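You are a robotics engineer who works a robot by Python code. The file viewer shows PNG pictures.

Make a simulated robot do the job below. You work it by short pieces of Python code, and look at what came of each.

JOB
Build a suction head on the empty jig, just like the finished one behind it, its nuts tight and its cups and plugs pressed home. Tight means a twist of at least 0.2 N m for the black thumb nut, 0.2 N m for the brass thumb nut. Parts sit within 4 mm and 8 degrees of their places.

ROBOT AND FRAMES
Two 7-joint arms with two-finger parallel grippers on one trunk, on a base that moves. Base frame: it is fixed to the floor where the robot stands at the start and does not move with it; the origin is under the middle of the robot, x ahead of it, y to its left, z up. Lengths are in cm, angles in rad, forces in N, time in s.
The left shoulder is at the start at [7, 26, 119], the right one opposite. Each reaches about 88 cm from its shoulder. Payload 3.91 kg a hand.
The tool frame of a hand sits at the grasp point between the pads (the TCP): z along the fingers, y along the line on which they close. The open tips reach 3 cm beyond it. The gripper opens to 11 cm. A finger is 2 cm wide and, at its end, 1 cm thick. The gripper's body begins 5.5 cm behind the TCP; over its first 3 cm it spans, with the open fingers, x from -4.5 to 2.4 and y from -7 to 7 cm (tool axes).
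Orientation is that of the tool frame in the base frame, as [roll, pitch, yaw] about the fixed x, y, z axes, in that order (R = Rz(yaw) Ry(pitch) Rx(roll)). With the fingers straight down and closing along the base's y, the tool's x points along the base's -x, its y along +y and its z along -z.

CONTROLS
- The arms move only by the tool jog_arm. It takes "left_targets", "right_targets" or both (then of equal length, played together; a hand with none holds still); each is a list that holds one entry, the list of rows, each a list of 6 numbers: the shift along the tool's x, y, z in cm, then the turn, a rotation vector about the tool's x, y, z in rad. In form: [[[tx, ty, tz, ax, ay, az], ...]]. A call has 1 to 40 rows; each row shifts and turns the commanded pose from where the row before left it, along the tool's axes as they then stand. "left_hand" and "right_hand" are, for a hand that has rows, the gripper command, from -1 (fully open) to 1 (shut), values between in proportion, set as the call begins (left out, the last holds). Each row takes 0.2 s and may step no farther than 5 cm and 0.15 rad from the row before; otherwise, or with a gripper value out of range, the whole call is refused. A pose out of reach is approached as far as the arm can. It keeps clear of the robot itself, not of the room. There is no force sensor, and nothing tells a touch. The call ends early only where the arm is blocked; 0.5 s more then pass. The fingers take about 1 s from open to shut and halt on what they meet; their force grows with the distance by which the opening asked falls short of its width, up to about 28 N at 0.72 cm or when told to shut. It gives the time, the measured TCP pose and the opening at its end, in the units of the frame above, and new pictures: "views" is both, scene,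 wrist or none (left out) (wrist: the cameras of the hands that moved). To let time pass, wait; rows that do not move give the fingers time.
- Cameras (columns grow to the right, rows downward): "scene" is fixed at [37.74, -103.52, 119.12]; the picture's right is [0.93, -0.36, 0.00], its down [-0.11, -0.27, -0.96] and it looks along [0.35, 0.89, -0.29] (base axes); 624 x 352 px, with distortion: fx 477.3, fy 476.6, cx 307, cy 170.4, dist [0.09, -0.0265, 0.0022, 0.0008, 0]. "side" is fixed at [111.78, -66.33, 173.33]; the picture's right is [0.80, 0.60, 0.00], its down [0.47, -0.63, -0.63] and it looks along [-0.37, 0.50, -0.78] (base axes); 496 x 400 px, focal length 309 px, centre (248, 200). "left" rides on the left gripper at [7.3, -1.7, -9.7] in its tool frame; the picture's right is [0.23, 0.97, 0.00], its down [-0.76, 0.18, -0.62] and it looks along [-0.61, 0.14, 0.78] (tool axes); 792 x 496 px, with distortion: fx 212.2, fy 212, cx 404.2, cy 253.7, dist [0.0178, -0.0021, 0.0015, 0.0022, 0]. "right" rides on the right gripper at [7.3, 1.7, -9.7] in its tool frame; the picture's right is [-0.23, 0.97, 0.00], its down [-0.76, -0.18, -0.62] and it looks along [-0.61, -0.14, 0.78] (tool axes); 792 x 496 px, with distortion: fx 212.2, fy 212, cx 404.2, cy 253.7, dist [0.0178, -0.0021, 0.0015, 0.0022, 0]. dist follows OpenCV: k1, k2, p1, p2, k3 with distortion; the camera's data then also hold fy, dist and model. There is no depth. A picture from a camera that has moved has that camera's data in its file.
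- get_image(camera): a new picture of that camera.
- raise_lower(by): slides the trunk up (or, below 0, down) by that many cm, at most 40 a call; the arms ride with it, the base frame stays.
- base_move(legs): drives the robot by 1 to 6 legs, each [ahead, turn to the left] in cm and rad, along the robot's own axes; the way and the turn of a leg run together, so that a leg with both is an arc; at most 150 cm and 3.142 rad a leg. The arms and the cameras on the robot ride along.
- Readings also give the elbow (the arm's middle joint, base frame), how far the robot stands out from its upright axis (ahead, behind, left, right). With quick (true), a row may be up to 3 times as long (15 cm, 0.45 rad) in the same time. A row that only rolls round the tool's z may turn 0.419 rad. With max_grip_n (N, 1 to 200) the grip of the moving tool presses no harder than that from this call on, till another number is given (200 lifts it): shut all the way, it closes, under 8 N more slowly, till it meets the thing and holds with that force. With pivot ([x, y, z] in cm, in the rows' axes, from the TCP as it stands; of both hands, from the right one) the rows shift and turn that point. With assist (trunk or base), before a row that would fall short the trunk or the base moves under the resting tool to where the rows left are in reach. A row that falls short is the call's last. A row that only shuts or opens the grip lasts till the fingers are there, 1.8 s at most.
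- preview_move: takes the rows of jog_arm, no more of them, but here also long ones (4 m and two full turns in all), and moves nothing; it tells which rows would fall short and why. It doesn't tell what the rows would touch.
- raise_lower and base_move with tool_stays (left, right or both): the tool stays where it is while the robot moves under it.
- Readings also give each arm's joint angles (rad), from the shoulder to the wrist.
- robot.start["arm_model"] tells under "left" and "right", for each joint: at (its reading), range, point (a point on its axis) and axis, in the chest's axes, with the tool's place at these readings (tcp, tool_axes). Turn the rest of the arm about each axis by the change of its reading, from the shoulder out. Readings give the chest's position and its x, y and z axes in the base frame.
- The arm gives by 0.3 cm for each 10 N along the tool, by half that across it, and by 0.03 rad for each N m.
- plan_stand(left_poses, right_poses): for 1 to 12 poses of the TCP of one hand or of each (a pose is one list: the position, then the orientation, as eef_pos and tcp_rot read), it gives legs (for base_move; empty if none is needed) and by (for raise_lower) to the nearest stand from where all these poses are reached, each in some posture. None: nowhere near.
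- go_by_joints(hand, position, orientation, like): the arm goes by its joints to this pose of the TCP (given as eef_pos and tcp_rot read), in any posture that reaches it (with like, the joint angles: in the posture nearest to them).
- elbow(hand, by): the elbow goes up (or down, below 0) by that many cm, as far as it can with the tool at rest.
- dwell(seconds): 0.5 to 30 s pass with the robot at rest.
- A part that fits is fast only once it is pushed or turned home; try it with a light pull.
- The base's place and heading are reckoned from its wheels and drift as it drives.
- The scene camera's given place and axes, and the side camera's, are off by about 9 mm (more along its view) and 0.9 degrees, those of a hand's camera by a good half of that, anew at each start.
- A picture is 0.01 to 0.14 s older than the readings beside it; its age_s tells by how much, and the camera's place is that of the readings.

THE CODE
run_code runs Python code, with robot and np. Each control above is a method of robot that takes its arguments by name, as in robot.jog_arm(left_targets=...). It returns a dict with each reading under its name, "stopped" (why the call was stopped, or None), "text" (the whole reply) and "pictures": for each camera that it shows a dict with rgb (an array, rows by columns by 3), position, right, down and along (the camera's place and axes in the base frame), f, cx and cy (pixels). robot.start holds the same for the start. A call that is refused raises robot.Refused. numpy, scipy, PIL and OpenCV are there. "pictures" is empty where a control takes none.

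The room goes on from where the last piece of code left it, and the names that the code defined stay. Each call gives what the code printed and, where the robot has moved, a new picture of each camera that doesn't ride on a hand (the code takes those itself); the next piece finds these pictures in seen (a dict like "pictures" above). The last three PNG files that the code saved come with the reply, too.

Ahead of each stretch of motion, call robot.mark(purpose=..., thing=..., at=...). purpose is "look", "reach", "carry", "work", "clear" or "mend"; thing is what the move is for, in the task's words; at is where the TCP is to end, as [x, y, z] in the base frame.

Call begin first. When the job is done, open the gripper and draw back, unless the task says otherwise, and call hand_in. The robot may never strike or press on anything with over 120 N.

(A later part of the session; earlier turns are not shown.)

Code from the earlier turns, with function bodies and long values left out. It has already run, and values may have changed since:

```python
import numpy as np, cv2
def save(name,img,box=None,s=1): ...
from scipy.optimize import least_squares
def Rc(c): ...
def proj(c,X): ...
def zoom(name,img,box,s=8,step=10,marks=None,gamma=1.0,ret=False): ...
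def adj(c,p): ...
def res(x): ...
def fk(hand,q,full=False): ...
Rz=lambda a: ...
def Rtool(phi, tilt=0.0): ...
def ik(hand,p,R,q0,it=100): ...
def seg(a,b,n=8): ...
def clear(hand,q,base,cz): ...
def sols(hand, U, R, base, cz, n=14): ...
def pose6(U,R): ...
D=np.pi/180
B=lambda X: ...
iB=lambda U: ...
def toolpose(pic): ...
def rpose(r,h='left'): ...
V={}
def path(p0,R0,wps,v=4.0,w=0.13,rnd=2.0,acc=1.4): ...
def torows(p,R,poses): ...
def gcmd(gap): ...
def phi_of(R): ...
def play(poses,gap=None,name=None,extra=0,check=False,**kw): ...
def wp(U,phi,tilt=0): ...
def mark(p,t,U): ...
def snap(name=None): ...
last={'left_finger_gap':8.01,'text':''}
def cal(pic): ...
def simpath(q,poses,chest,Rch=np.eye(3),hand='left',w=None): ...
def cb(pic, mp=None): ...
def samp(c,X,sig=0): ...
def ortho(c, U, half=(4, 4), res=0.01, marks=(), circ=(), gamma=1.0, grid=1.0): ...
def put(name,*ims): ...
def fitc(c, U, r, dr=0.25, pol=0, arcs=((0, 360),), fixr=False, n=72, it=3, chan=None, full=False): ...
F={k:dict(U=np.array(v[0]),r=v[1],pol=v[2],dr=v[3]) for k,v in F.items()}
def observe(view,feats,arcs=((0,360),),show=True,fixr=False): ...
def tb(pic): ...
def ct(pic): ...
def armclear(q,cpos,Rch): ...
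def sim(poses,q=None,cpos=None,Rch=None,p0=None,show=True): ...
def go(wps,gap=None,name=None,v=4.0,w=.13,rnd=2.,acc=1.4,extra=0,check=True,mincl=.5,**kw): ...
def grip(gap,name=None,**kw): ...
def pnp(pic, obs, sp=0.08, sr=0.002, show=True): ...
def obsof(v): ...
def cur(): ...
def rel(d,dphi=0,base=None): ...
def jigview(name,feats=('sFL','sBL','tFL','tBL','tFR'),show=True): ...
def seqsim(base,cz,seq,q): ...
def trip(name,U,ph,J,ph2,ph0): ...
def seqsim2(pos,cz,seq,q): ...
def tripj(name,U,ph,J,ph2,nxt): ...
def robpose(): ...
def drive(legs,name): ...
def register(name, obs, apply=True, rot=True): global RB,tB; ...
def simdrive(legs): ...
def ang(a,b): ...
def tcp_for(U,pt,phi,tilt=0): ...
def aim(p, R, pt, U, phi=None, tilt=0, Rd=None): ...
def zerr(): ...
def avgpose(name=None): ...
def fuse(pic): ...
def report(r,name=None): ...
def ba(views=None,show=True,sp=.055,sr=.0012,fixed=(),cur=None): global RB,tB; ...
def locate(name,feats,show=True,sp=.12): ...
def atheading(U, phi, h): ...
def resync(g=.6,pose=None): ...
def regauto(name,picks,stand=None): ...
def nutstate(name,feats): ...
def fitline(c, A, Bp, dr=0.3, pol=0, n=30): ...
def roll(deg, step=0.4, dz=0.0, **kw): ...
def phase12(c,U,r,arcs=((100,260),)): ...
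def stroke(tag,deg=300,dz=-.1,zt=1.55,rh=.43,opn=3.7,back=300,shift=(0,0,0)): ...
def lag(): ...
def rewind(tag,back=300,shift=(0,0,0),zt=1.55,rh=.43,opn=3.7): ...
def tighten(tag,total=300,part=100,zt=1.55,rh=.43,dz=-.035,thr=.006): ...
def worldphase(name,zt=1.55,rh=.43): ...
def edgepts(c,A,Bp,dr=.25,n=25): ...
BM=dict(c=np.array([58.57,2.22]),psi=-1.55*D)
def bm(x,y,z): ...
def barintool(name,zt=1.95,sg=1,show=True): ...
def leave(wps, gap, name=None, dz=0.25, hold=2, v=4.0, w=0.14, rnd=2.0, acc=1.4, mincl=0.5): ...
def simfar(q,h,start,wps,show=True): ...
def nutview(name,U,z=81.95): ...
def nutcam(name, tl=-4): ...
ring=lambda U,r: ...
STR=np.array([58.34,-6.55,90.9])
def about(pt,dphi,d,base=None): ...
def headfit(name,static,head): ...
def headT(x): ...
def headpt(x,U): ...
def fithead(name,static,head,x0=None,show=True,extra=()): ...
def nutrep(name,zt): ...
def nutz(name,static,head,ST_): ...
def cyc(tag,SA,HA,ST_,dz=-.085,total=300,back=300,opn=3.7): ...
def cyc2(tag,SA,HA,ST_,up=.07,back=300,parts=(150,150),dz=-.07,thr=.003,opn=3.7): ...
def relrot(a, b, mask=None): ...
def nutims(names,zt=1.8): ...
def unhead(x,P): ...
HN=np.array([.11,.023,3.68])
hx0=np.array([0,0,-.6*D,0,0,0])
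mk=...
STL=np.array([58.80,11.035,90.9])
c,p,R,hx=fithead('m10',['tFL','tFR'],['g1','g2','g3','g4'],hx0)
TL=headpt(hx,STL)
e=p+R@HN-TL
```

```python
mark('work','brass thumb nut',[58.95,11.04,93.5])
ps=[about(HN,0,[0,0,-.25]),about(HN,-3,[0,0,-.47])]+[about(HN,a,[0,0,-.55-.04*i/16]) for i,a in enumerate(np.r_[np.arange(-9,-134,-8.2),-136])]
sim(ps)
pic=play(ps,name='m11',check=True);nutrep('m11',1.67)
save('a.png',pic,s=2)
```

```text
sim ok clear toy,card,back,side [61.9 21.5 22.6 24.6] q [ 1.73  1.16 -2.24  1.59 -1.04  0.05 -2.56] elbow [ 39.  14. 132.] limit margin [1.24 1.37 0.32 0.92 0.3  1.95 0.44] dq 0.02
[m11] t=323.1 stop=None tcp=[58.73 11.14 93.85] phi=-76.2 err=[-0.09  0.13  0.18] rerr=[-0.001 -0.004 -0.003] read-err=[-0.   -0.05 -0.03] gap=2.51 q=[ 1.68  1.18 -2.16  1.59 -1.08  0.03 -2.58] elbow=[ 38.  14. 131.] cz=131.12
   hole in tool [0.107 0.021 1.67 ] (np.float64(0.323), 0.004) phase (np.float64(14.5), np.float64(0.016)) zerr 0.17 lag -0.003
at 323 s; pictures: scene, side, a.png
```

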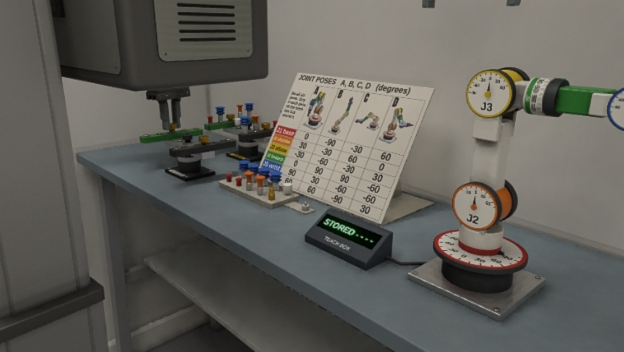

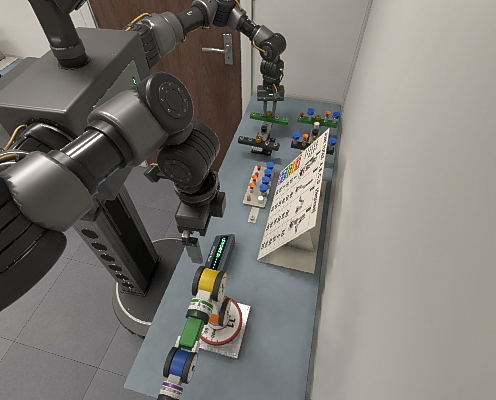

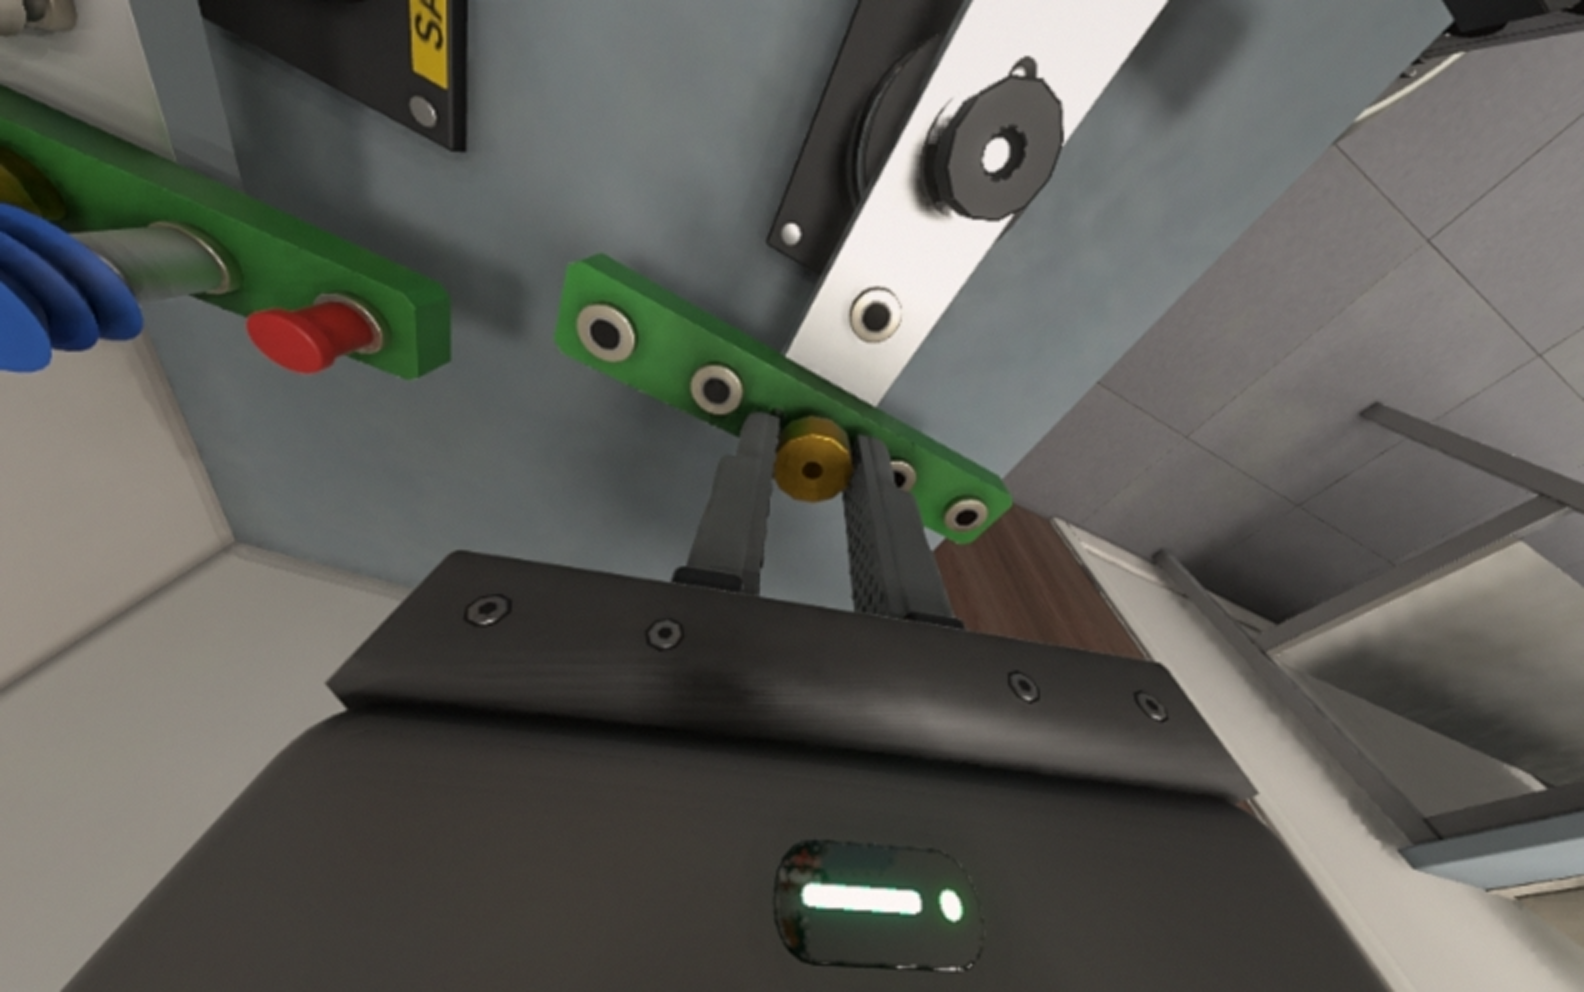

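```python
c,p,R,hx=fithead('m11',['tFL','sBL'],['g1','g3','g4','kL'],hx0);print('nut top',p+R@[.107,.021,1.67],'stud',headpt(hx,STL))
play([rel([0,0,.03]),rel([.02,-.09,.03])],gap=3.7,name='u1o');nutrep('u1o',1.67)
pic=roll(300,name='u1b');nutrep('u1b',1.67)
save('a.png',pic,s=2)
```

```text
m11 cam [-0.158 -0.047  0.072 -0.     0.    -0.   ] head tilt [-0.013  0.001] yaw -0.93 shift [-0.04 -0.02 -0.  ] tool [58.86 11.19 93.75] z [ 0.004 -0.001 -1.   ]
   res {'tFL': [0.0, 0.0], 'sBL': [0.0, -0.1], 'g1': [0.0, -0.0], 'g3': [0.0, 0.0], 'g4': [-0.0, -0.0], 'kL': [-0.0, 0.1]}
nut top [58.871 11.078 92.083] stud [58.905 11.102 90.819]
[u1o] t=324.1 stop=None tcp=[58.79 11.25 93.76] phi=-76.3 err=[-0.04  0.33  0.06] rerr=[ 0.001 -0.005 -0.005] read-err=[ 0.08 -0.09 -0.  ] gap=3.69 q=[ 1.68  1.18 -2.16  1.59 -1.08  0.04 -2.58] elbow=[ 38.  14. 131.] cz=131.12
   hole in tool [0.139 0.136 1.67 ] (np.float64(0.324), 0.003) phase (np.float64(14.8), np.float64(0.014)) zerr 0.06 lag -0.0042
[u1b] t=327.4 stop=None tcp=[58.77 11.16 93.82] phi=-135.7 err=[-0.07  0.24  0.12] rerr=[ 0.005 -0.005  0.005] read-err=[ 0.01 -0.09  0.01] gap=3.69 q=[ 1.33  1.22 -1.63  1.55 -1.28 -0.08  2.58] elbow=[ 37.  14. 127.] cz=131.58
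   hole in tool [0.137 0.02  1.67 ] (np.float64(0.323), 0.007) phase (np.float64(15.7), np.float64(0.012)) zerr 0.12 lag 0.0057
at 327 s; pictures: scene, side, a.png
```

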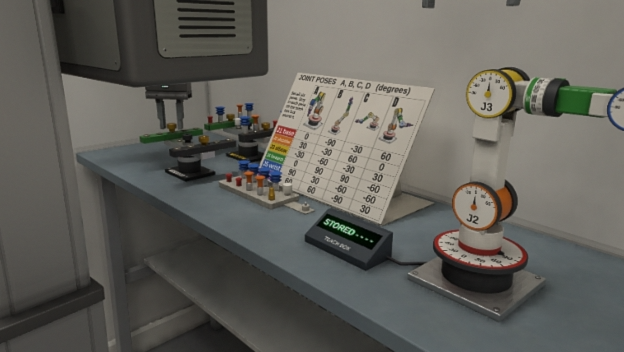

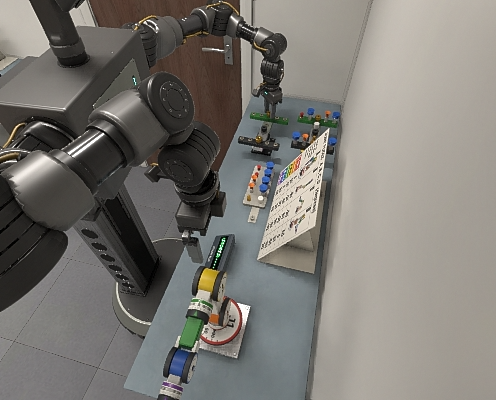

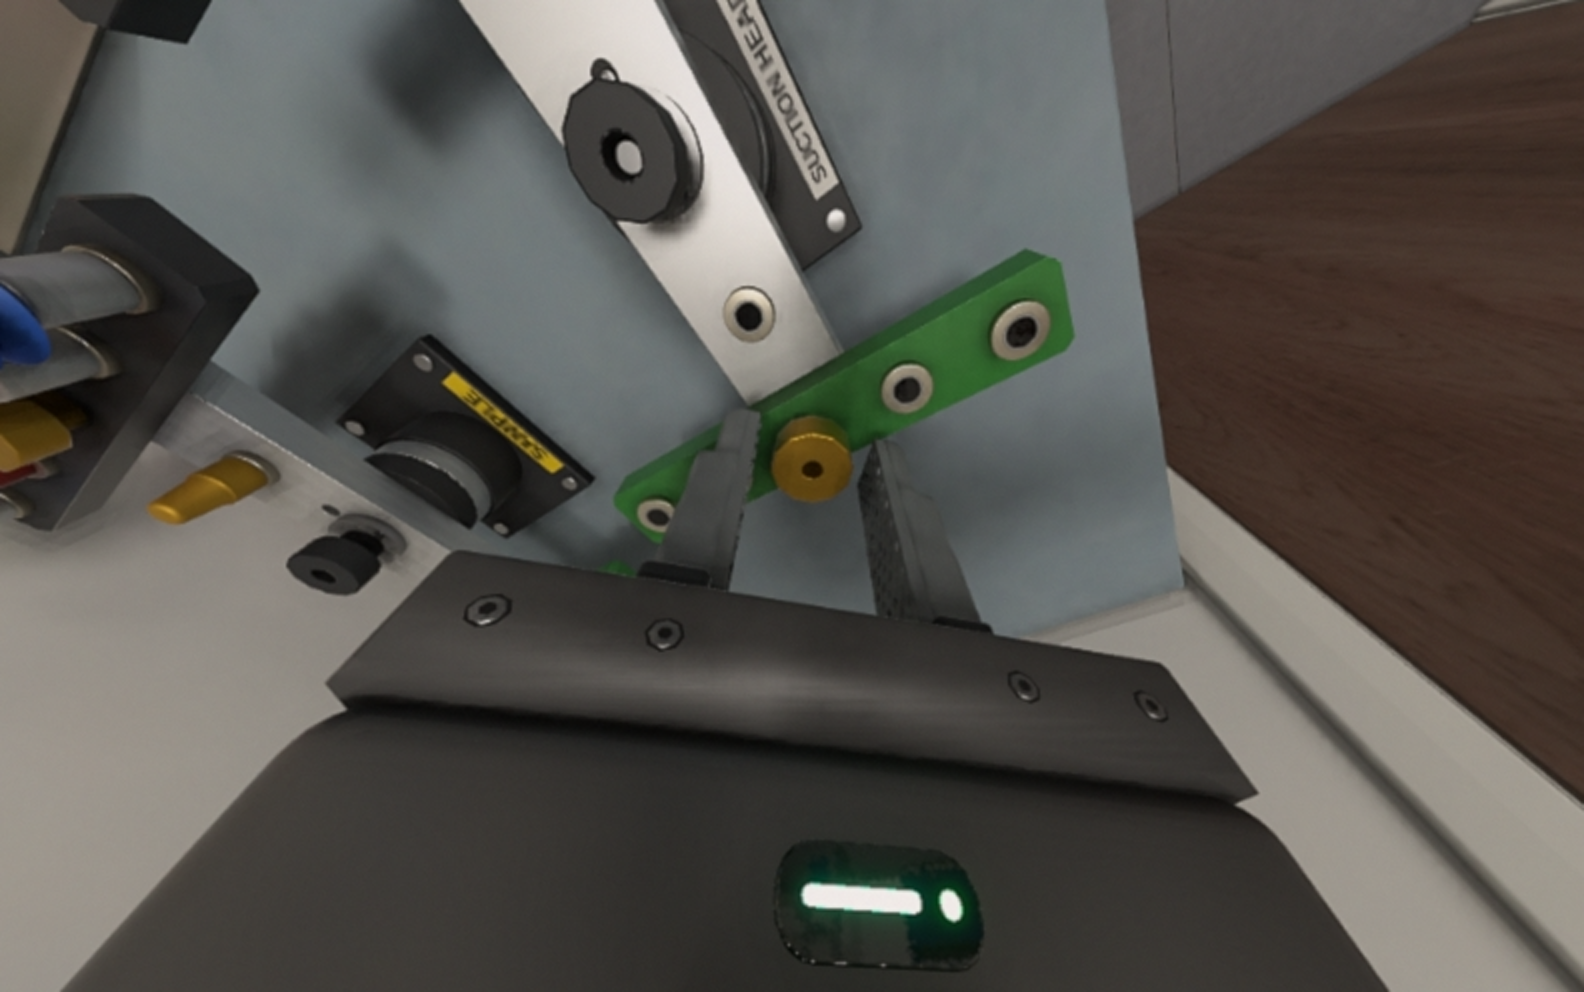

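```python
SB=['sFL','tFL','tFR'];HB2=['g1','g2','kL']
nutz('u1b',SB,HB2,STL)
play([rel([-.08,-.08,0])],gap=0,name='u1g',extra=1);nutrep('u1g',1.67)
roll(-300,dz=-.085,step=.35,name='u1');nutrep('u1',1.67)
cyc('u2',SB,HB2,STL)
```

```text
nut top [92.072] res [-0.6 -0. ] tool [58.93 11.13 93.79] head [-0.002  0.001] -0.85
[u1g] t=327.9 stop=None tcp=[58.73 10.98 93.88] phi=-135.7 err=[-0.03  0.14  0.18] rerr=[ 0.005 -0.004  0.005] read-err=[ 0.07 -0.01 -0.1 ] gap=2.46 q=[ 1.32  1.22 -1.63  1.55 -1.28 -0.08  2.58] elbow=[ 37.  14. 127.] cz=131.58
   hole in tool [0.027 0.035 1.67 ] (np.float64(0.323), 0.007) phase (np.float64(17.3), np.float64(0.028)) zerr 0.13 lag 0.0055
[u1] t=331.7 stop=None tcp=[58.7  11.08 93.72] phi=-76.3 err=[-0.05  0.24  0.1 ] rerr=[ 0.     0.002 -0.004] read-err=[0.03 0.05 0.04] gap=2.32 q=[ 1.69  1.18 -2.17  1.59 -1.08  0.04 -2.57] elbow=[ 38.  14. 131.] cz=130.99
   hole in tool [0.037 0.041 1.67 ] (np.float64(0.326), 0.005) phase (np.float64(9.2), np.float64(0.016)) zerr 0.12 lag -0.0035
[u2o] t=332.5 stop=None tcp=[58.74 11.07 93.7 ] phi=-76.2 err=[-0.02  0.23  0.09] rerr=[ 0.001  0.002 -0.004] read-err=[0.03 0.06 0.04] gap=3.76 q=[ 1.69  1.18 -2.17  1.59 -1.08  0.04 -2.57] elbow=[ 38.  14. 131.] cz=130.99
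[u2b] t=335.9 stop=None tcp=[58.7  11.02 93.71] phi=-135.7 err=[-0.06  0.18  0.09] rerr=[ 0.003 -0.003  0.006] read-err=[ 0.   -0.03  0.07] gap=3.76 q=[ 1.38  1.23 -1.69  1.57 -1.27 -0.07  2.6 ] elbow=[ 37.  14. 128.] cz=130.7
   hole in tool [0.029 0.025 1.58 ] (np.float64(0.317), 0.006) phase (np.float64(12.1), np.float64(0.008)) zerr 0.13 lag 0.006
   nut top [92.011] res [-0.6 -0. ] tool [58.82 11.01 93.71] head [ 0.001 -0.002] -0.79
[u2g] t=336.7 stop=None tcp=[58.69 11.02 93.59] phi=-136.0 err=[-0.07  0.18 -0.02] rerr=[ 0.003 -0.003  0.   ] read-err=[ 0.02 -0.    0.16] gap=2.51 q=[ 1.38  1.22 -1.69  1.57 -1.27 -0.07  2.59] elbow=[ 37.  15. 128.] cz=130.7
[u2] t=340.6 stop=None tcp=[58.84 10.94 93.71] phi=-76.0 err=[0.08 0.1  0.18] rerr=[-0.003 -0.002  0.   ] read-err=[-0.12  0.02 -0.17] gap=2.51 q=[ 1.67  1.18 -2.15  1.59 -1.08  0.03 -2.58] elbow=[ 38.  14. 131.] cz=131.29
   hole in tool [0.024 0.02  1.58 ] (np.float64(0.322), 0.004) phase (np.float64(9.3), np.float64(0.015)) zerr 0.09 lag 0.0008
at 341 s; pictures: scene, side
```

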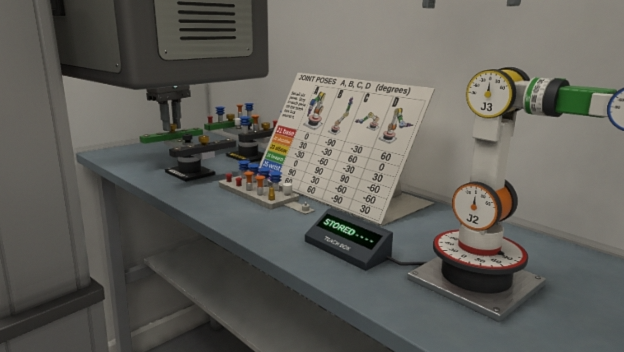

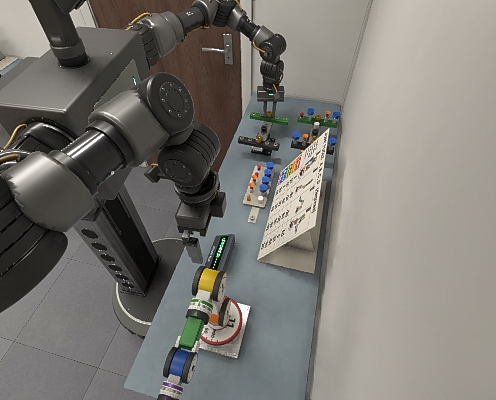

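```python
cyc('u3',SB,HB2,STL)
r_=cyc2('u4',SB,HB2,STL,parts=(300,),dz=-.085,thr=.006)
```

```text
[u3o] t=341.4 stop=None tcp=[58.8  11.   93.68] phi=-76.0 err=[0.05 0.16 0.15] rerr=[-0.003 -0.002  0.   ] read-err=[-0.11  0.01 -0.17] gap=3.67 q=[ 1.67  1.18 -2.15  1.59 -1.08  0.03 -2.58] elbow=[ 38.  14. 131.] cz=131.29
[u3b] t=344.9 stop=None tcp=[58.79 11.15 93.63] phi=-136.1 err=[0.04 0.31 0.1 ] rerr=[ 0.003 -0.001 -0.001] read-err=[-0.09 -0.16 -0.11] gap=3.67 q=[ 1.37  1.22 -1.67  1.56 -1.28 -0.07  2.59] elbow=[ 37.  14. 127.] cz=130.77
   hole in tool [0.05 0.02 1.58] (np.float64(0.319), 0.005) phase (np.float64(10.1), np.float64(0.018)) zerr 0.04 lag -0.0008
   nut top [91.923] res [-0.6  0. ] tool [58.86 11.06 93.56] head [-0.001 -0.003] -0.93
[u3g] t=345.7 stop=None tcp=[58.79 11.17 93.67] phi=-136.0 err=[0.04 0.33 0.14] rerr=[ 0.003 -0.002  0.   ] read-err=[-0.08 -0.16 -0.1 ] gap=2.47 q=[ 1.37  1.22 -1.67  1.56 -1.28 -0.07  2.59] elbow=[ 37.  14. 127.] cz=130.77
[u3] t=349.5 stop=None tcp=[58.81 10.98 93.55] phi=-76.1 err=[0.05 0.14 0.1 ] rerr=[ 0.     0.001 -0.001] read-err=[-0.03  0.02  0.05] gap=2.47 q=[ 1.7   1.18 -2.16  1.6  -1.1   0.04 -2.57] elbow=[ 38.  14. 131.] cz=130.38
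   hole in tool [0.108 0.015 1.58 ] (np.float64(0.319), 0.005) phase (np.float64(8.6), np.float64(0.015)) zerr 0.13 lag -0.0008
[u4o] t=350.5 stop=None tcp=[58.74 11.04 93.58] phi=-76.1 err=[-0.01  0.2   0.07] rerr=[-0.001  0.002 -0.001] read-err=[-0.02 -0.05 -0.03] gap=3.67 q=[ 1.7   1.18 -2.16  1.6  -1.1   0.04 -2.57] elbow=[ 38.  14. 131.] cz=130.39
[u4b] t=353.9 stop=None tcp=[58.67 11.01 93.68] phi=-135.7 err=[-0.08  0.17  0.16] rerr=[ 0.002 -0.008  0.005] read-err=[ 0.07  0.07 -0.11] gap=3.67 q=[ 1.31  1.23 -1.6   1.55 -1.28 -0.09  2.58] elbow=[ 36.  14. 127.] cz=131.1
   hole in tool [ 0.042 -0.032  1.7  ] (np.float64(0.319), 0.006) phase (np.float64(9.3), np.float64(0.011)) zerr 0.11 lag 0.0057
   nut top [91.828] res [-0.5 -0. ] tool [58.82 11.11 93.56] head [ 0.001 -0.005] -0.9
[u4g] t=354.5 stop=None tcp=[58.56 10.97 93.47] phi=-135.7 err=[-0.2   0.13 -0.05] rerr=[ 0.001 -0.007  0.005] read-err=[-0.06  0.06  0.08] gap=2.34 q=[ 1.31  1.23 -1.6   1.56 -1.28 -0.09  2.58] elbow=[ 36.  15. 127.] cz=131.1
[u4_300] t=358.6 stop=None tcp=[58.7  10.98 93.47] phi=-76.0 err=[-0.06  0.14  0.04] rerr=[ 0.003 -0.001  0.   ] read-err=[-0.12  0.06 -0.04] gap=2.34 q=[ 1.66  1.19 -2.11  1.59 -1.11  0.02 -2.58] elbow=[ 38.  14. 131.] cz=130.7
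   hole in tool [-0.041  0.037  1.7  ] (np.float64(0.319), 0.004) phase (np.float64(8.6), np.float64(0.02)) zerr 0.02 lag 0.0009
at 359 s; pictures: scene, side
```

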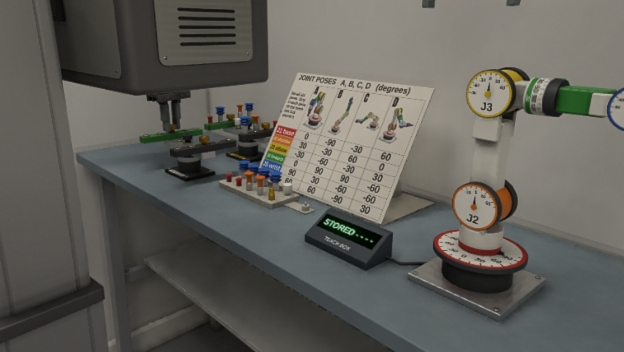

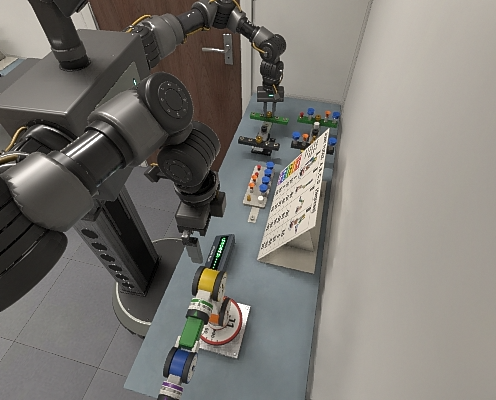

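```python
r_=cyc2('u5',SB,HB2,STL,parts=(170,43,43,43),dz=-.05,thr=.012)
put('a.png',*nutims([n for n in ['u5g','u5_170','u5_213','u5_256','u5_299'] if n in V]))
```

```text
[u5o] t=359.1 stop=None tcp=[58.75 11.02 93.54] phi=-76.0 err=[-0.    0.18  0.04] rerr=[ 0.002 -0.002 -0.001] read-err=[-0.1   0.05  0.11] gap=3.76 q=[ 1.66  1.19 -2.11  1.59 -1.11  0.02 -2.58] elbow=[ 38.  14. 131.] cz=130.69
[u5b] t=362.5 stop=None tcp=[58.73 11.1  93.6 ] phi=-135.7 err=[-0.02  0.26  0.1 ] rerr=[ 0.004 -0.005  0.004] read-err=[ 0.   -0.    0.12] gap=3.76 q=[ 1.33  1.23 -1.61  1.56 -1.3  -0.08  2.59] elbow=[ 36.  14. 127.] cz=130.65
   hole in tool [ 0.176 -0.007  1.7  ] (np.float64(0.318), 0.005) phase (np.float64(6.9), np.float64(0.015)) zerr 0.16 lag 0.0048
   nut top [91.728] res [-0.6 -0. ] tool [58.86 11.11 93.6 ] head [ 0.    -0.003] -0.58
[u5g] t=363.3 stop=None tcp=[58.72 10.94 93.57] phi=-135.7 err=[-0.04  0.1   0.07] rerr=[ 0.003 -0.003  0.005] read-err=[-0.    0.1   0.07] gap=2.49 q=[ 1.33  1.23 -1.61  1.56 -1.3  -0.08  2.59] elbow=[ 36.  14. 127.] cz=130.65
[u5_170] t=366.0 stop=None tcp=[58.87 11.06 93.62] phi=54.0 err=[0.11 0.22 0.17] rerr=[-0.001 -0.006 -0.001] read-err=[-0.14 -0.01 -0.05] gap=2.5 q=[ 1.48  1.22 -1.85  1.57 -1.2  -0.03 -0.36] elbow=[ 37.  14. 129.] cz=131.05
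   hole in tool [0.034 0.004 1.7  ] (np.float64(0.346), 0.009) phase (np.float64(3.0), np.float64(0.007)) zerr 0.14 lag -0.0003
[u5_213] t=367.1 stop=None tcp=[58.77 10.98 93.56] phi=11.5 err=[0.02 0.14 0.11] rerr=[ 0.001 -0.003  0.008] read-err=[-0.08  0.05 -0.01] gap=2.35 q=[ 1.5   1.21 -1.89  1.58 -1.19 -0.03 -1.09] elbow=[ 37.  15. 129.] cz=131.05
   hole in tool [0.05  0.019 1.7  ] (np.float64(0.363), 0.012) phase (np.float64(6.1), np.float64(0.019)) zerr 0.11 lag 0.0085
[u5_256] t=368.4 stop=None tcp=[58.75 11.   93.55] phi=-31.3 err=[-0.01  0.16  0.1 ] rerr=[-0.    -0.005  0.012] read-err=[-0.06  0.05 -0.  ] gap=2.36 q=[ 1.62  1.21 -2.04  1.6  -1.14  0.   -1.81] elbow=[ 37.  14. 130.] cz=130.53
   hole in tool [0.095 0.009 1.7  ] (np.float64(0.325), 0.004) phase (np.float64(22.8), np.float64(0.034)) zerr 0.1 lag 0.0117
[u5_299] t=369.6 stop=None tcp=[58.83 10.85 93.53] phi=-74.5 err=[0.08 0.01 0.08] rerr=[ 0.    -0.001  0.009] read-err=[-0.1   0.19 -0.01] gap=2.32 q=[ 1.62  1.19 -2.08  1.58 -1.11  0.01 -2.56] elbow=[ 38.  14. 131.] cz=131.14
   hole in tool [0.068 0.016 1.7  ] (np.float64(0.322), 0.005) phase (np.float64(21.8), np.float64(0.017)) zerr 0.07 lag 0.0096
at 370 s; pictures: scene, side, a.png
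```

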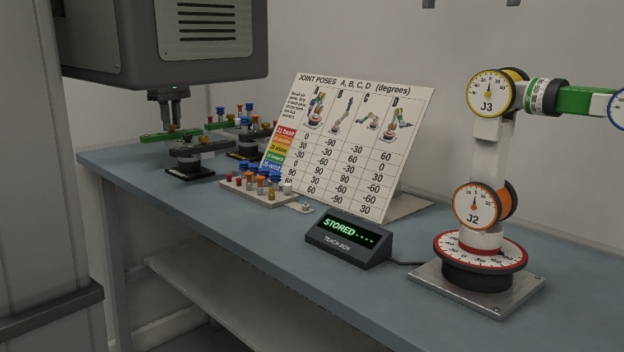

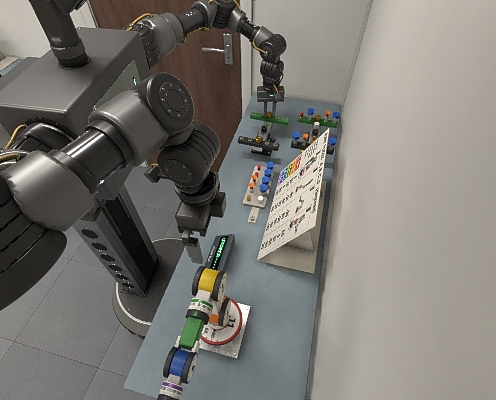

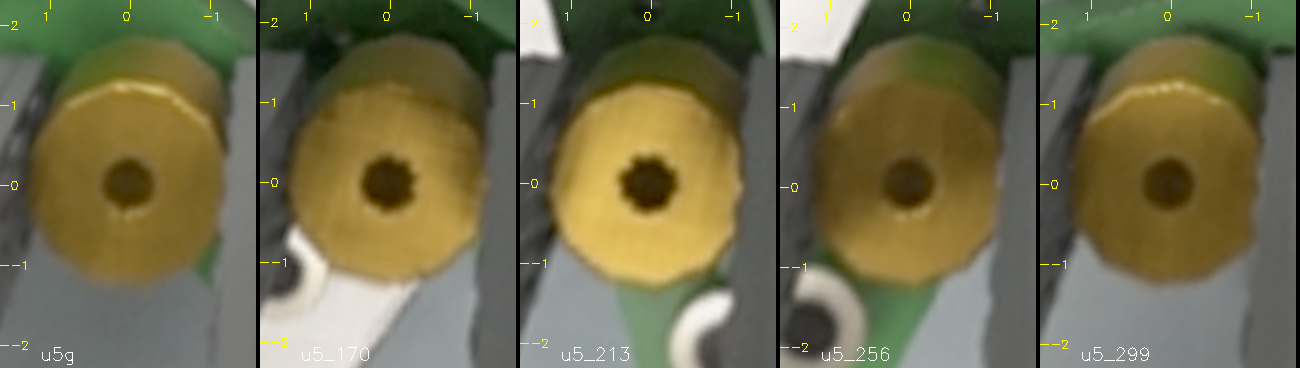

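```python
zoom('a.png',V['m3'],(650,280,792,430),s=7,gamma=.9)
zoom('b.png',V['bb10'],(60,120,360,280),s=5,gamma=.9)
zoom('c.png',V['m8'],(540,20,792,345),s=4,gamma=.8)
```

```text
at 370 s; pictures: a.png, b.png, c.png
```

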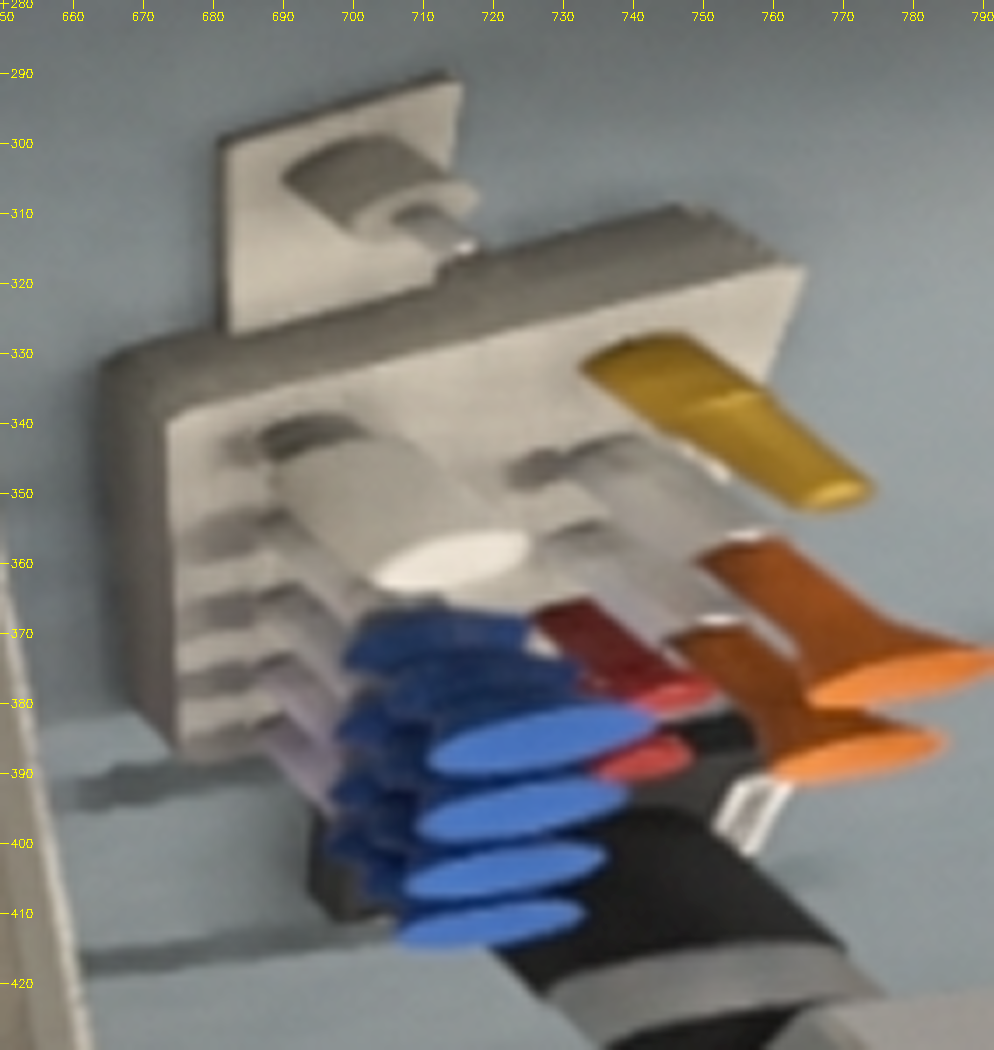

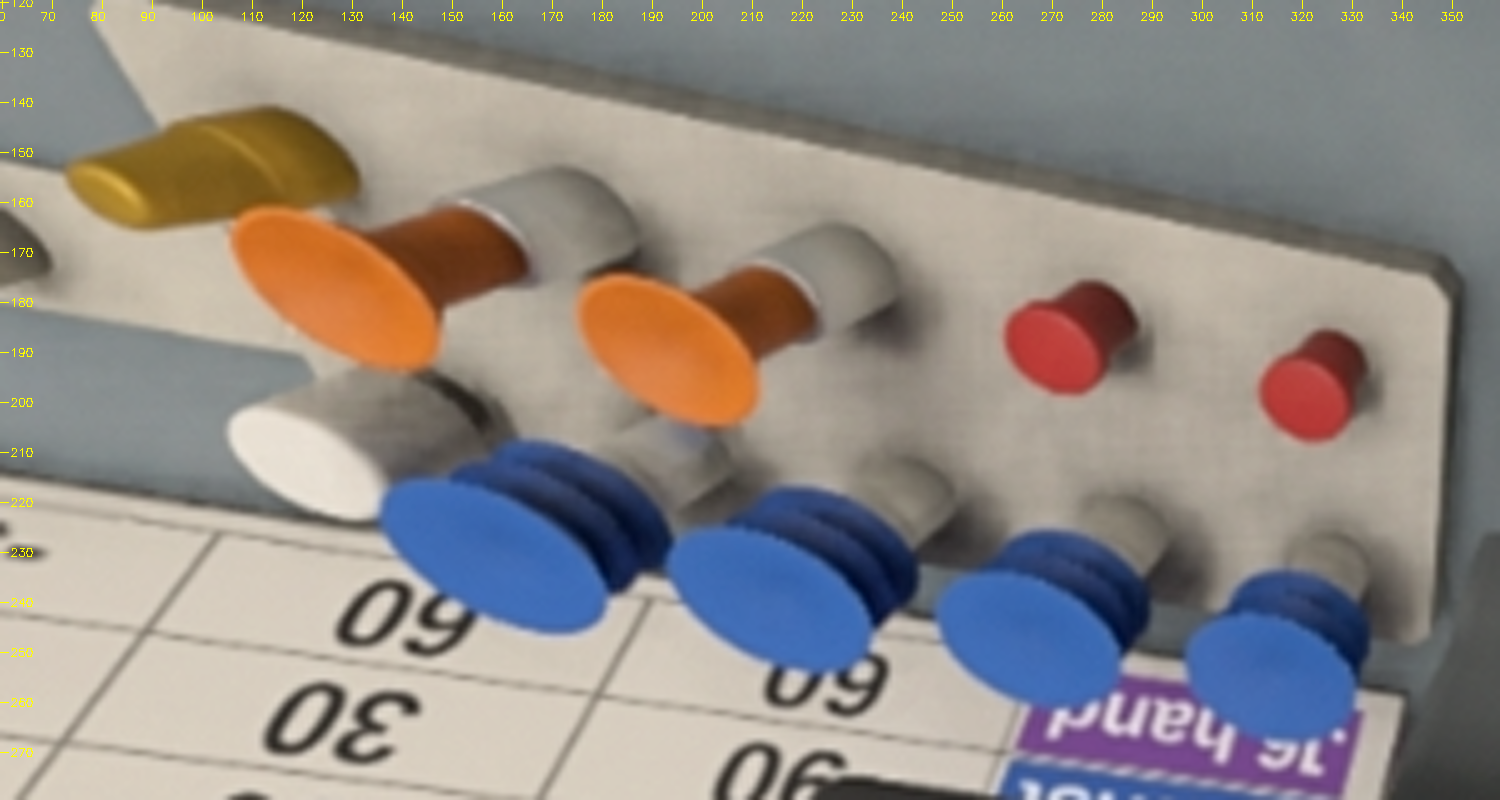

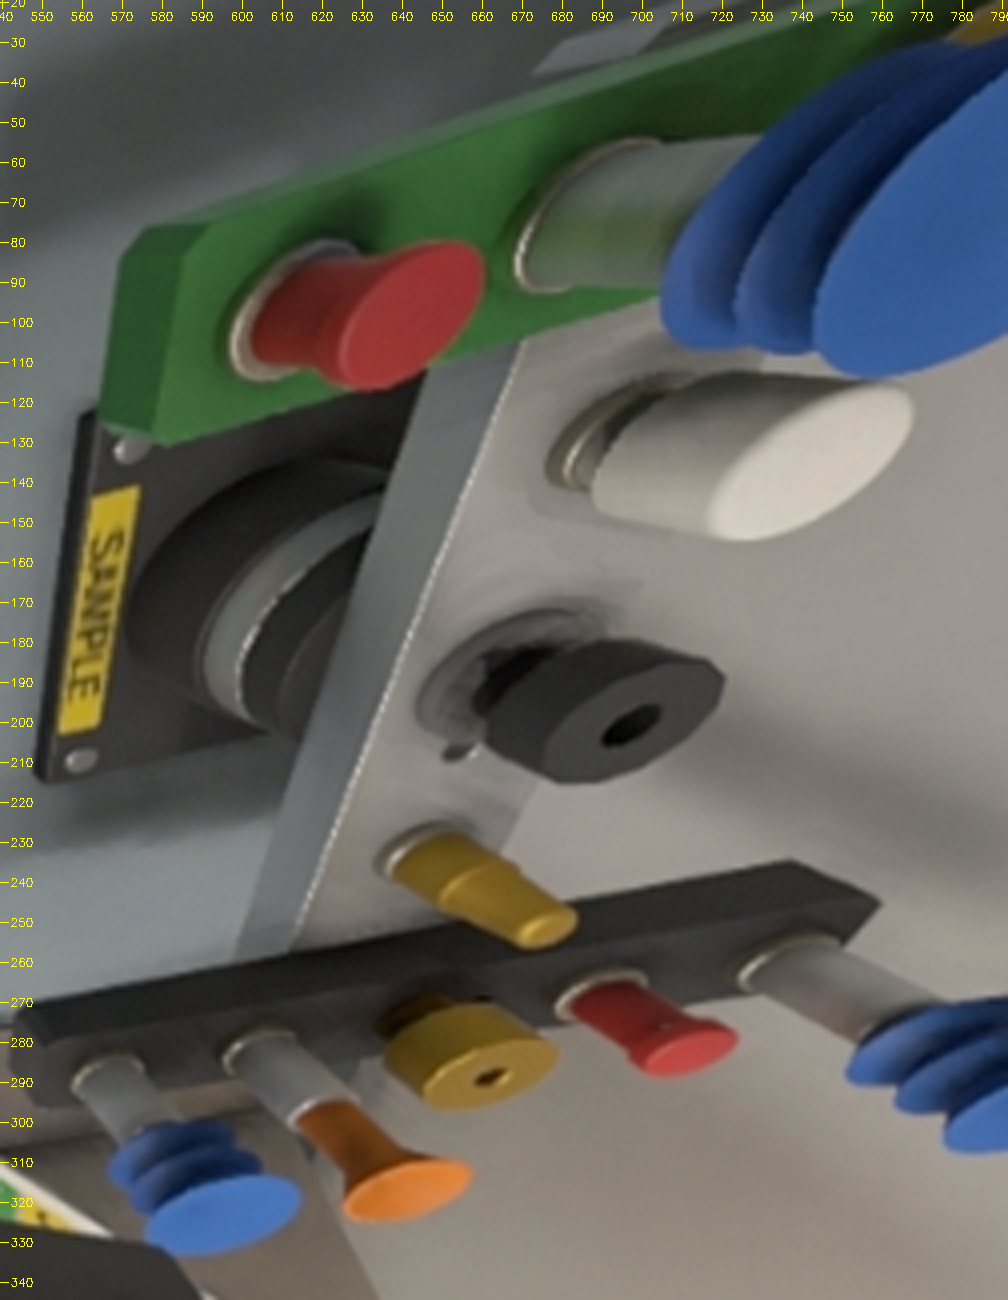

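```python
IT={'red1':([60.28,-13.87,83.2],.77,(1,-.5,-.5)),'red2':([60.3,-18.03,83.2],.77,(1,-.5,-.5)),'or1':([60.3,-22.25,85.5],1.12,(1,0,-.6)),'or2':([60.3,-26.45,85.5],1.12,(1,0,-.6)),'brf':([60.3,-30.7,84.0],.45,(1,.5,-.6)),
'bl1':([64.9,-13.87,85.5],1.52,(-.3,.3,1)),'bl2':([64.9,-18.07,85.5],1.52,(-.3,.3,1)),'bl3':([64.9,-22.27,85.5],1.52,(-.3,.3,1)),'bl4':([64.9,-26.47,85.5],1.52,(-.3,.3,1)),'wh':([64.9,-30.7,83.85],1.05,(.33,.33,.33))}
VW={'bb6':['sFR','sFL'],'bb7':['sFL'],'bb11':['sFR','sFL'],'t1a':['sFR','sFL'],'bb10':['sFL'],'n1g':['sBL','tFR'],'m1':['sBL','tFR'],'m7':['sBL','tFR'],'n1h':['sBL','tFL'],'bb5':['sBR','sBL','sFR']}
hid={('bb6','bl1'),('m1','red1'),('m7','red1'),('n1h','bl2'),('n1h','bl3'),('n1h','bl4'),('n1h','wh'),('n1h','brf'),('n1h','or2')}
names=list(IT);vs=list(VW);X=np.array([IT[n][0] for n in names],float);CP=np.zeros((len(vs),6))
for it in range(3):
    ob=[]
    for i,v_ in enumerate(vs):
        c=adj(cb(V[v_]),CP[i])
        for f_ in VW[v_]: ob.append((i,-1,np.array(F[f_]['U'],float),proj(c,fitc(c,F[f_]['U'],F[f_]['r'],.25,-1)[0]),.2))
        for j,n in enumerate(names):
            if (v_,n) in hid: continue
            o=fitc(c,X[j],IT[n][1],.3 if it==0 else .15,-1,chan=IT[n][2]);ob.append((i,j,o[1],proj(c,o[0]),.2+o[2]*10))
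    def f(x):
        cp=x[:6*len(vs)].reshape(-1,6);XX=x[6*len(vs):].reshape(-1,3);cs=[adj(cb0[i],cp[i]) for i in range(len(vs))]
        return np.r_[np.concatenate([(proj(cs[i],U if j<0 else XX[j])-uv)/s for i,j,U,uv,s in ob]),(cp[:,:3]/.12).ravel(),(cp[:,3:]/.002).ravel()]
    cb0=[cb(V[v_]) for v_ in vs]
    so=least_squares(f,np.r_[CP.ravel(),X.ravel()],loss='soft_l1',max_nfev=25);CP=so.x[:6*len(vs)].reshape(-1,6);X=so.x[6*len(vs):].reshape(-1,3)
res_=so.fun[:2*len(ob)].reshape(-1,2)
for j,n in enumerate(names):
    idx=[k for k,o in enumerate(ob) if o[1]==j];print(n,X[j].round(3),'r',np.median([ob[k][2] for k in idx]).round(3),'res',np.abs(res_[idx]).mean().round(2))
RK={n:X[j].copy() for j,n in enumerate(names)}
```

```text
red1 [ 60.316 -13.854  83.084] r 0.774 res 0.22
red2 [ 60.325 -18.051  83.09 ] r 0.774 res 0.16
or1 [ 60.328 -22.254  85.488] r 1.15 res 0.24
or2 [ 60.329 -26.438  85.489] r 1.152 res 0.25
brf [ 60.317 -30.646  83.961] r 0.395 res 0.25
bl1 [ 64.928 -13.867  85.433] r 1.55 res 0.73
bl2 [ 64.958 -18.074  85.418] r 1.541 res 0.43
bl3 [ 64.94  -22.264  85.473] r 1.55 res 1.03
bl4 [ 64.898 -26.452  85.407] r 1.468 res 0.89
wh [ 64.919 -30.625  83.806] r 1.065 res 0.31
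at 370 s; pictures: none, as the robot has not moved
```

```python
RZ=81.15
KIND={'red':dict(r=.775,top=83.09,chan=(1,-.5,-.5),prof=[(.775,0,.5),(.6,.5,1.95)]),
      'or':dict(r=1.15,top=85.49,chan=(1,0,-.6),prof=[(1.15,0,.4),(.75,.4,4.35)]),
      'bl':dict(r=1.55,top=85.45,chan=(-.3,.3,1),prof=[(1.55,0,.3),(1.3,.3,2.3),(.75,2.3,4.3)]),
      'brf':dict(r=.40,top=83.96,chan=(1,.5,-.6),prof=[(.52,0,1.6),(.7,1.6,2.8)]),
      'wh':dict(r=1.065,top=83.81,chan=(.33,.33,.33),prof=[(1.065,0,2.0),(.7,2.0,2.66)])}
kind=lambda n:KIND[n.rstrip('0123456789')]
RACK={}
for j,n in enumerate(['red1','red2','or1','or2','brf']): RACK[n]=np.array([60.32,-13.855-4.197*j,kind(n)['top']])
for j,n in enumerate(['bl1','bl2','bl3','bl4','wh']): RACK[n]=np.array([64.92,-13.855-4.197*j,kind(n)['top']])
for n,U in RACK.items(): F[n]=dict(U=U.copy(),r=kind(n)['r'],pol=-1,dr=.22,chan=kind(n)['chan'])
INRACK=set(RACK);PLACED={}   # socket -> (part, top z in head frame)
SOCK=['b1','b2','b3','b4','g1','g2','g3','g4','kL','kR']
F['nB']=dict(U=np.array([58.56,2.235,90.76]),r=.44,pol=1,dr=.2)
F['nR']=dict(U=np.array([STR[0],STR[1],91.67]),r=.32,pol=1,dr=.2)
F['nL']=dict(U=np.array([STL[0],STL[1],91.67]),r=.32,pol=1,dr=.2)
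HX=np.array([0,0,-.85*D,0,0,0.])
def solids(hx):
    cyl=[];  # x,y,r,z0,z1
    for n in INRACK:
        for r,a,b in kind(n)['prof']: cyl.append((*RACK[n][:2],r,RACK[n][2]-b,RACK[n][2]-a-.03))
    for s,(n,zt) in PLACED.items():
        U=headpt(hx,F[s]['U'])
        for r,a,b in kind(n)['prof']: cyl.append((*U[:2],r,zt-b,zt-a-.03))
    for n in ['nB','nR','nL']: U=headpt(hx,F[n]['U']);cyl.append((*U[:2],1.3,U[2]-2,U[2]-.05))
    cyl+= [(58.6,2.23,2.9,81,86.5),(80.06,5.3,2.9,81,86.5)]
    box=[] # centre, half sizes, yaw
    psi=BM['psi']+hx[2]
    for cc,ps_ in (((58.56,2.24),psi),((80.06,5.3),0)):
        Rr=Rz(ps_)[:2,:2];box.append((np.array(cc),(2,10.6),ps_,86.5,88.08))
        for s in (-1,1): box.append((np.array(cc)+Rr@[0,8.78*s],(8.75,1.5),ps_,88.1,89.7))
    return np.array(cyl),box
def visible(c,p,R,U,r,gap,held,sol):
    P=ring(U,r+.12)[::2];uv=proj(c,P);Y=(P-c['position'])@Rc(c)
    if Y[:,2].min()<3 or np.hypot(Y[:,0],Y[:,1]).max()/Y[:,2].min()>2.1: return False
    if uv[:,0].min()<6 or uv[:,0].max()>785 or uv[:,1].min()<6: return False
    if (uv[:,1]>np.interp(uv[:,0],[0,164,228,581,628,792],[495,340,272,328,395,495])).any(): return False
    d=c['position']-P;L=np.linalg.norm(d,axis=1)[:,None];s=np.arange(.12,L.min()-2,.15);Q=(P[:,None]+s[None,:,None]*(d/L)[:,None]).reshape(-1,3)
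    T=(Q-p)@R;ay=np.abs(T[:,1]-.03)-gap/2
    if ((np.abs(T[:,0])<1.1)&(T[:,2]<3.05)&(T[:,2]>-5.6)&(ay>-.05)&(ay<np.interp(T[:,2],[-5.5,.6,.8,3],[1.7,1.45,.95,.95]))).any(): return False
    if held is not None:
        n,t=held
        for r_,a,b in kind(n)['prof']+[(.42,0,kind(n)['top']-RZ+1.1)]:
            if ((np.hypot(T[:,0]-t[0],T[:,1]-t[1])<r_+.05)&(T[:,2]>t[2]+a)&(T[:,2]<t[2]+b)).any(): return False
    cyl,box=sol
    if ((np.hypot(Q[:,None,0]-cyl[None,:,0],Q[:,None,1]-cyl[None,:,1])<cyl[None,:,2])&(Q[:,None,2]>cyl[None,:,3])&(Q[:,None,2]<cyl[None,:,4])).any(): return False
    for cc,h,ps_,z0,z1 in box:
        q=(Q[:,:2]-cc)@Rz(ps_)[:2,:2]
        if ((np.abs(q[:,0])<h[0])&(np.abs(q[:,1])<h[1])&(Q[:,2]>z0)&(Q[:,2]<z1)).any(): return False
    return True
def auto(name,gap=None,held=None,x0=None,stilt=.01,skip=(),show=True,y0=None):
    pic=V[name];c=cb(pic);p,R=tb(pic);x0=HX.copy() if x0 is None else np.array(x0,float);sol=solids(x0)
    gap=last['left_opening'] if gap is None and 'left_opening' in last else (GAPNOW() if gap is None else gap)
    st=[n for n in ['sFL','sFR','sBL','sBR','tFL','tFR']+sorted(INRACK)+sorted(HOLES) if n not in skip and visible(c,p,R,np.array(F[n]['U'],float),F[n]['r'],gap,held,sol)]
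    hd=[n for n in [s for s in SOCK if s not in PLACED]+['nB','nR','nL']+['top_'+s for s in PLACED if 'top_'+s in F] if n not in skip and visible(c,p,R,headpt(x0,F[n]['U']),F[n]['r'],gap,held,sol)]
    y=np.r_[np.zeros(6) if y0 is None else y0,x0]
    for it in range(3):
        cc=adj(c,y[:6]);ob=[]
        for n in st+hd:
            d=F[n];U=np.array(d['U'],float);Uw=U if n in st else headpt(y[6:],U)
            o=fitc(cc,Uw,d['r'],(.3,.2,.12)[it],d['pol'],chan=d.get('chan'))
            if abs(o[1]-d['r'])<.07+.04*d['r'] and o[2]<.03: ob.append((n,U,proj(cc,o[0]),(.15 if n in SOCK else .25)+8*o[2]+(.25 if 'bl' in n else 0)))
        ish=np.array([o[0] in hd for o in ob]);Us=np.array([o[1] for o in ob]);uv=np.array([o[2] for o in ob]);sg=np.array([o[3] for o in ob])[:,None]
        pr=lambda y:proj(adj(c,y[:6]),np.where(ish[:,None],headpt(y[6:],Us),Us))-uv
        so=least_squares(lambda y:np.r_[(pr(y)/sg).ravel(),y[:3]/.13,y[3:6]/.0015,y[6:8]/stilt,(y[8]-x0[2])/.015,y[9:11]/.04,y[11]/.02],y+1e-4,loss='soft_l1');y=so.x
    cc=adj(c,y[:6]);k=ct(pic);R=Rc(cc)@Rc(k).T;p=cc['position']-R@k['position']
    if show: print(f'  {name}: dcam',y[:3].round(2),'tilt',y[6:8].round(3),'yaw',round(y[8]/D,2),'shift',y[9:].round(2),'tool',p.round(2),'z',R[:2,2].round(3),'|',' '.join(f'{o[0]}:{np.hypot(*r_):.1f}' for o,r_ in zip(ob,pr(y))))
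    return cc,p,R,y[6:]
HOLES=set()
print([k for k in last.keys()])
GAPNOW=lambda:3.
for n,g in [('u5_299',2.4),('u5b',3.7),('u5_170',2.4),('t1a',4.),('m7',2.5),('t7',2.4),('m8',2.5)]: _=auto(n,g,skip=['nL'] if n in('t1a','m7','t7','m8') else (),x0=HX if n!='t1a' else np.zeros(6))
```

```text
['stopped', 'text', 'time_s', 'left_eef_pos', 'left_tcp_rot', 'left_finger_gap', 'left_joint angles', 'left_elbow', 'right_eef_pos', 'right_tcp_rot', 'right_finger_gap', 'right_joint angles', 'right_elbow', "left joints allow a turn about the tool's z of", 'trunk travel left (down, up)', 'robot x, y, heading', 'stands out', 'chest position', 'chest axes', 'pictures']
  u5_299: dcam [-0.22  0.04  0.01] tilt [0.    0.004] yaw -1.35 shift [-0.05  0.02 -0.  ] tool [58.95 11.08 93.54] z [0.002 0.001] | sBL:0.0 tFL:0.1 g1:0.3 g3:0.1 g4:0.1 kL:0.1 nB:1.6 nL:1.4
  u5b: dcam [-0.09  0.01  0.11] tilt [-0.006 -0.004] yaw -0.51 shift [-0.03  0.01  0.  ] tool [58.86 11.11 93.59] z [0.004 0.004] | sFL:0.1 tFL:0.1 tFR:0.1 g1:0.1 g2:0.2 kL:0.2 nB:0.3 nL:0.5
  u5_170: dcam [ 0.07 -0.04 -0.01] tilt [-0.002 -0.007] yaw -1.17 shift [-0.02  0.   -0.  ] tool [58.88 11.07 93.57] z [ 0.007 -0.001] | tFR:0.1 g1:0.1 g3:0.4 g4:0.2 nL:1.2
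  t1a: dcam [0.03 0.07 0.13] tilt [-0.003  0.002] yaw -0.08 shift [-0.01  0.01  0.  ] tool [58.38 -6.44 96.61] z [0.005 0.001] | sFL:0.3 sFR:0.1 tFR:0.5 bl2:0.1 bl3:0.4 bl4:0.2 brf:0.2 or1:0.1 or2:0.2 red1:0.1 red2:0.1 wh:0.0 b1:0.1 b2:0.1 b3:0.1 b4:0.1 g1:0.0 g2:0.0 g3:0.0 g4:0.0 kL:0.2 kR:0.1 nB:1.1 nR:2.7
  m7: dcam [-0.06  0.05  0.  ] tilt [-0.     0.004] yaw -0.56 shift [0.01 0.03 0.01] tool [ 63.12 -20.69  99.04] z [-0.     0.005] | sBL:0.3 tFL:0.6 tFR:0.1 bl1:0.6 bl2:0.8 bl3:1.1 bl4:0.6 brf:0.1 or1:0.1 or2:0.1 red2:0.1 wh:0.3 b3:0.0 b4:0.0 g4:0.1 kR:0.1
  t7: dcam [-0.07  0.06 -0.02] tilt [-0.002 -0.   ] yaw -0.69 shift [0.03 0.01 0.  ] tool [58.26 -6.52 93.56] z [0.002 0.003] | tFR:0.5 bl1:0.2 red1:0.4 b1:0.0 b2:0.2 b4:0.1 kR:0.1 nR:0.7
  m8: dcam [ 0.07 -0.09 -0.02] tilt [0.002 0.   ] yaw -0.67 shift [-0. -0.  0.] tool [58.91 11.08 96.64] z [0.003 0.004] | tFR:0.0 g1:0.1 g2:0.1 g3:0.1 g4:0.0
at 370 s; pictures: none, as the robot has not moved
```

```python
GAPNOW=lambda:float(last['left_finger_gap'])
def item(name,n,zt,p0=(0,.03)):
    k=ct(V[name]);K=kind(n);o=fitc(k,[p0[0],p0[1],zt],K['r'],.3,-1,chan=K['chan'],arcs=((-55,55),(125,235)) if GAPNOW()<2*K['r']+.3 else ((0,360),),fixr=False)
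    o2=fitc(k,o[0],K['r'],.12,-1,chan=K['chan'],arcs=((125,235),),fixr=True)
    print('   ',n,'top in tool',o[0].round(3),o[1:],'far edge',o2[0].round(3),'gap',GAPNOW(),'zerr',round(zerr(),2));return o[0]
mark('clear','brass thumb nut',cur()[0]+[0,0,4])
resync(.5)
Uw=np.r_[RACK['wh'][:2],85.0]
p0=rel([0,0,0.]);ps=[p0]*2+path(*p0,[rel([0,0,4]),wp([61,-10,97],-85),wp(Uw+[0,0,6],-90),wp(Uw+[.03,0,0],-90)],4.,.14,2.5,1.4);ok,mn,q=sim(ps);assert ok and mn.min()>1
mark('reach','white silencer',Uw)
pic=play(ps,3.5,'w1',check=True)
c,p,R,hx=auto('w1')
t=item('w1','wh',p[2]-83.81);print('expected',((RACK['wh']-p)@R).round(3))
save('a.png',pic,s=2)
```

```text
sim ok clear toy,card,back,side [33.5  3.4 19.9 25.1] q [ 1.37  0.28 -2.    1.63 -1.1  -0.22 -1.88] elbow [ 60. -11. 122.] limit margin [1.26 0.68 0.49 0.51 0.24 1.79 0.44] dq 0.1
[w1] t=374.0 stop=None tcp=[ 64.67 -30.47  85.14] phi=-90.1 err=[-0.28  0.17  0.14] rerr=[ 0.003  0.002 -0.002] read-err=[ 0.05 -0.08 -0.04] gap=3.56 q=[ 1.35  0.29 -1.98  1.63 -1.12 -0.24 -1.89] elbow=[ 59. -10. 122.] cz=131.63
  w1: dcam [-0.1   0.15  0.01] tilt [0. 0.] yaw -0.85 shift [0. 0. 0.] tool [ 64.76 -30.37  85.21] z [-0.002  0.003] | wh:0.1
    wh top in tool [ 0.275 -0.166  1.397] (np.float64(1.006), 0.022) far edge [ 0.319 -0.294  1.397] gap 3.56 zerr 0.12
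expected [ 0.275 -0.164  1.396]
at 374 s; pictures: scene, side, a.png
```

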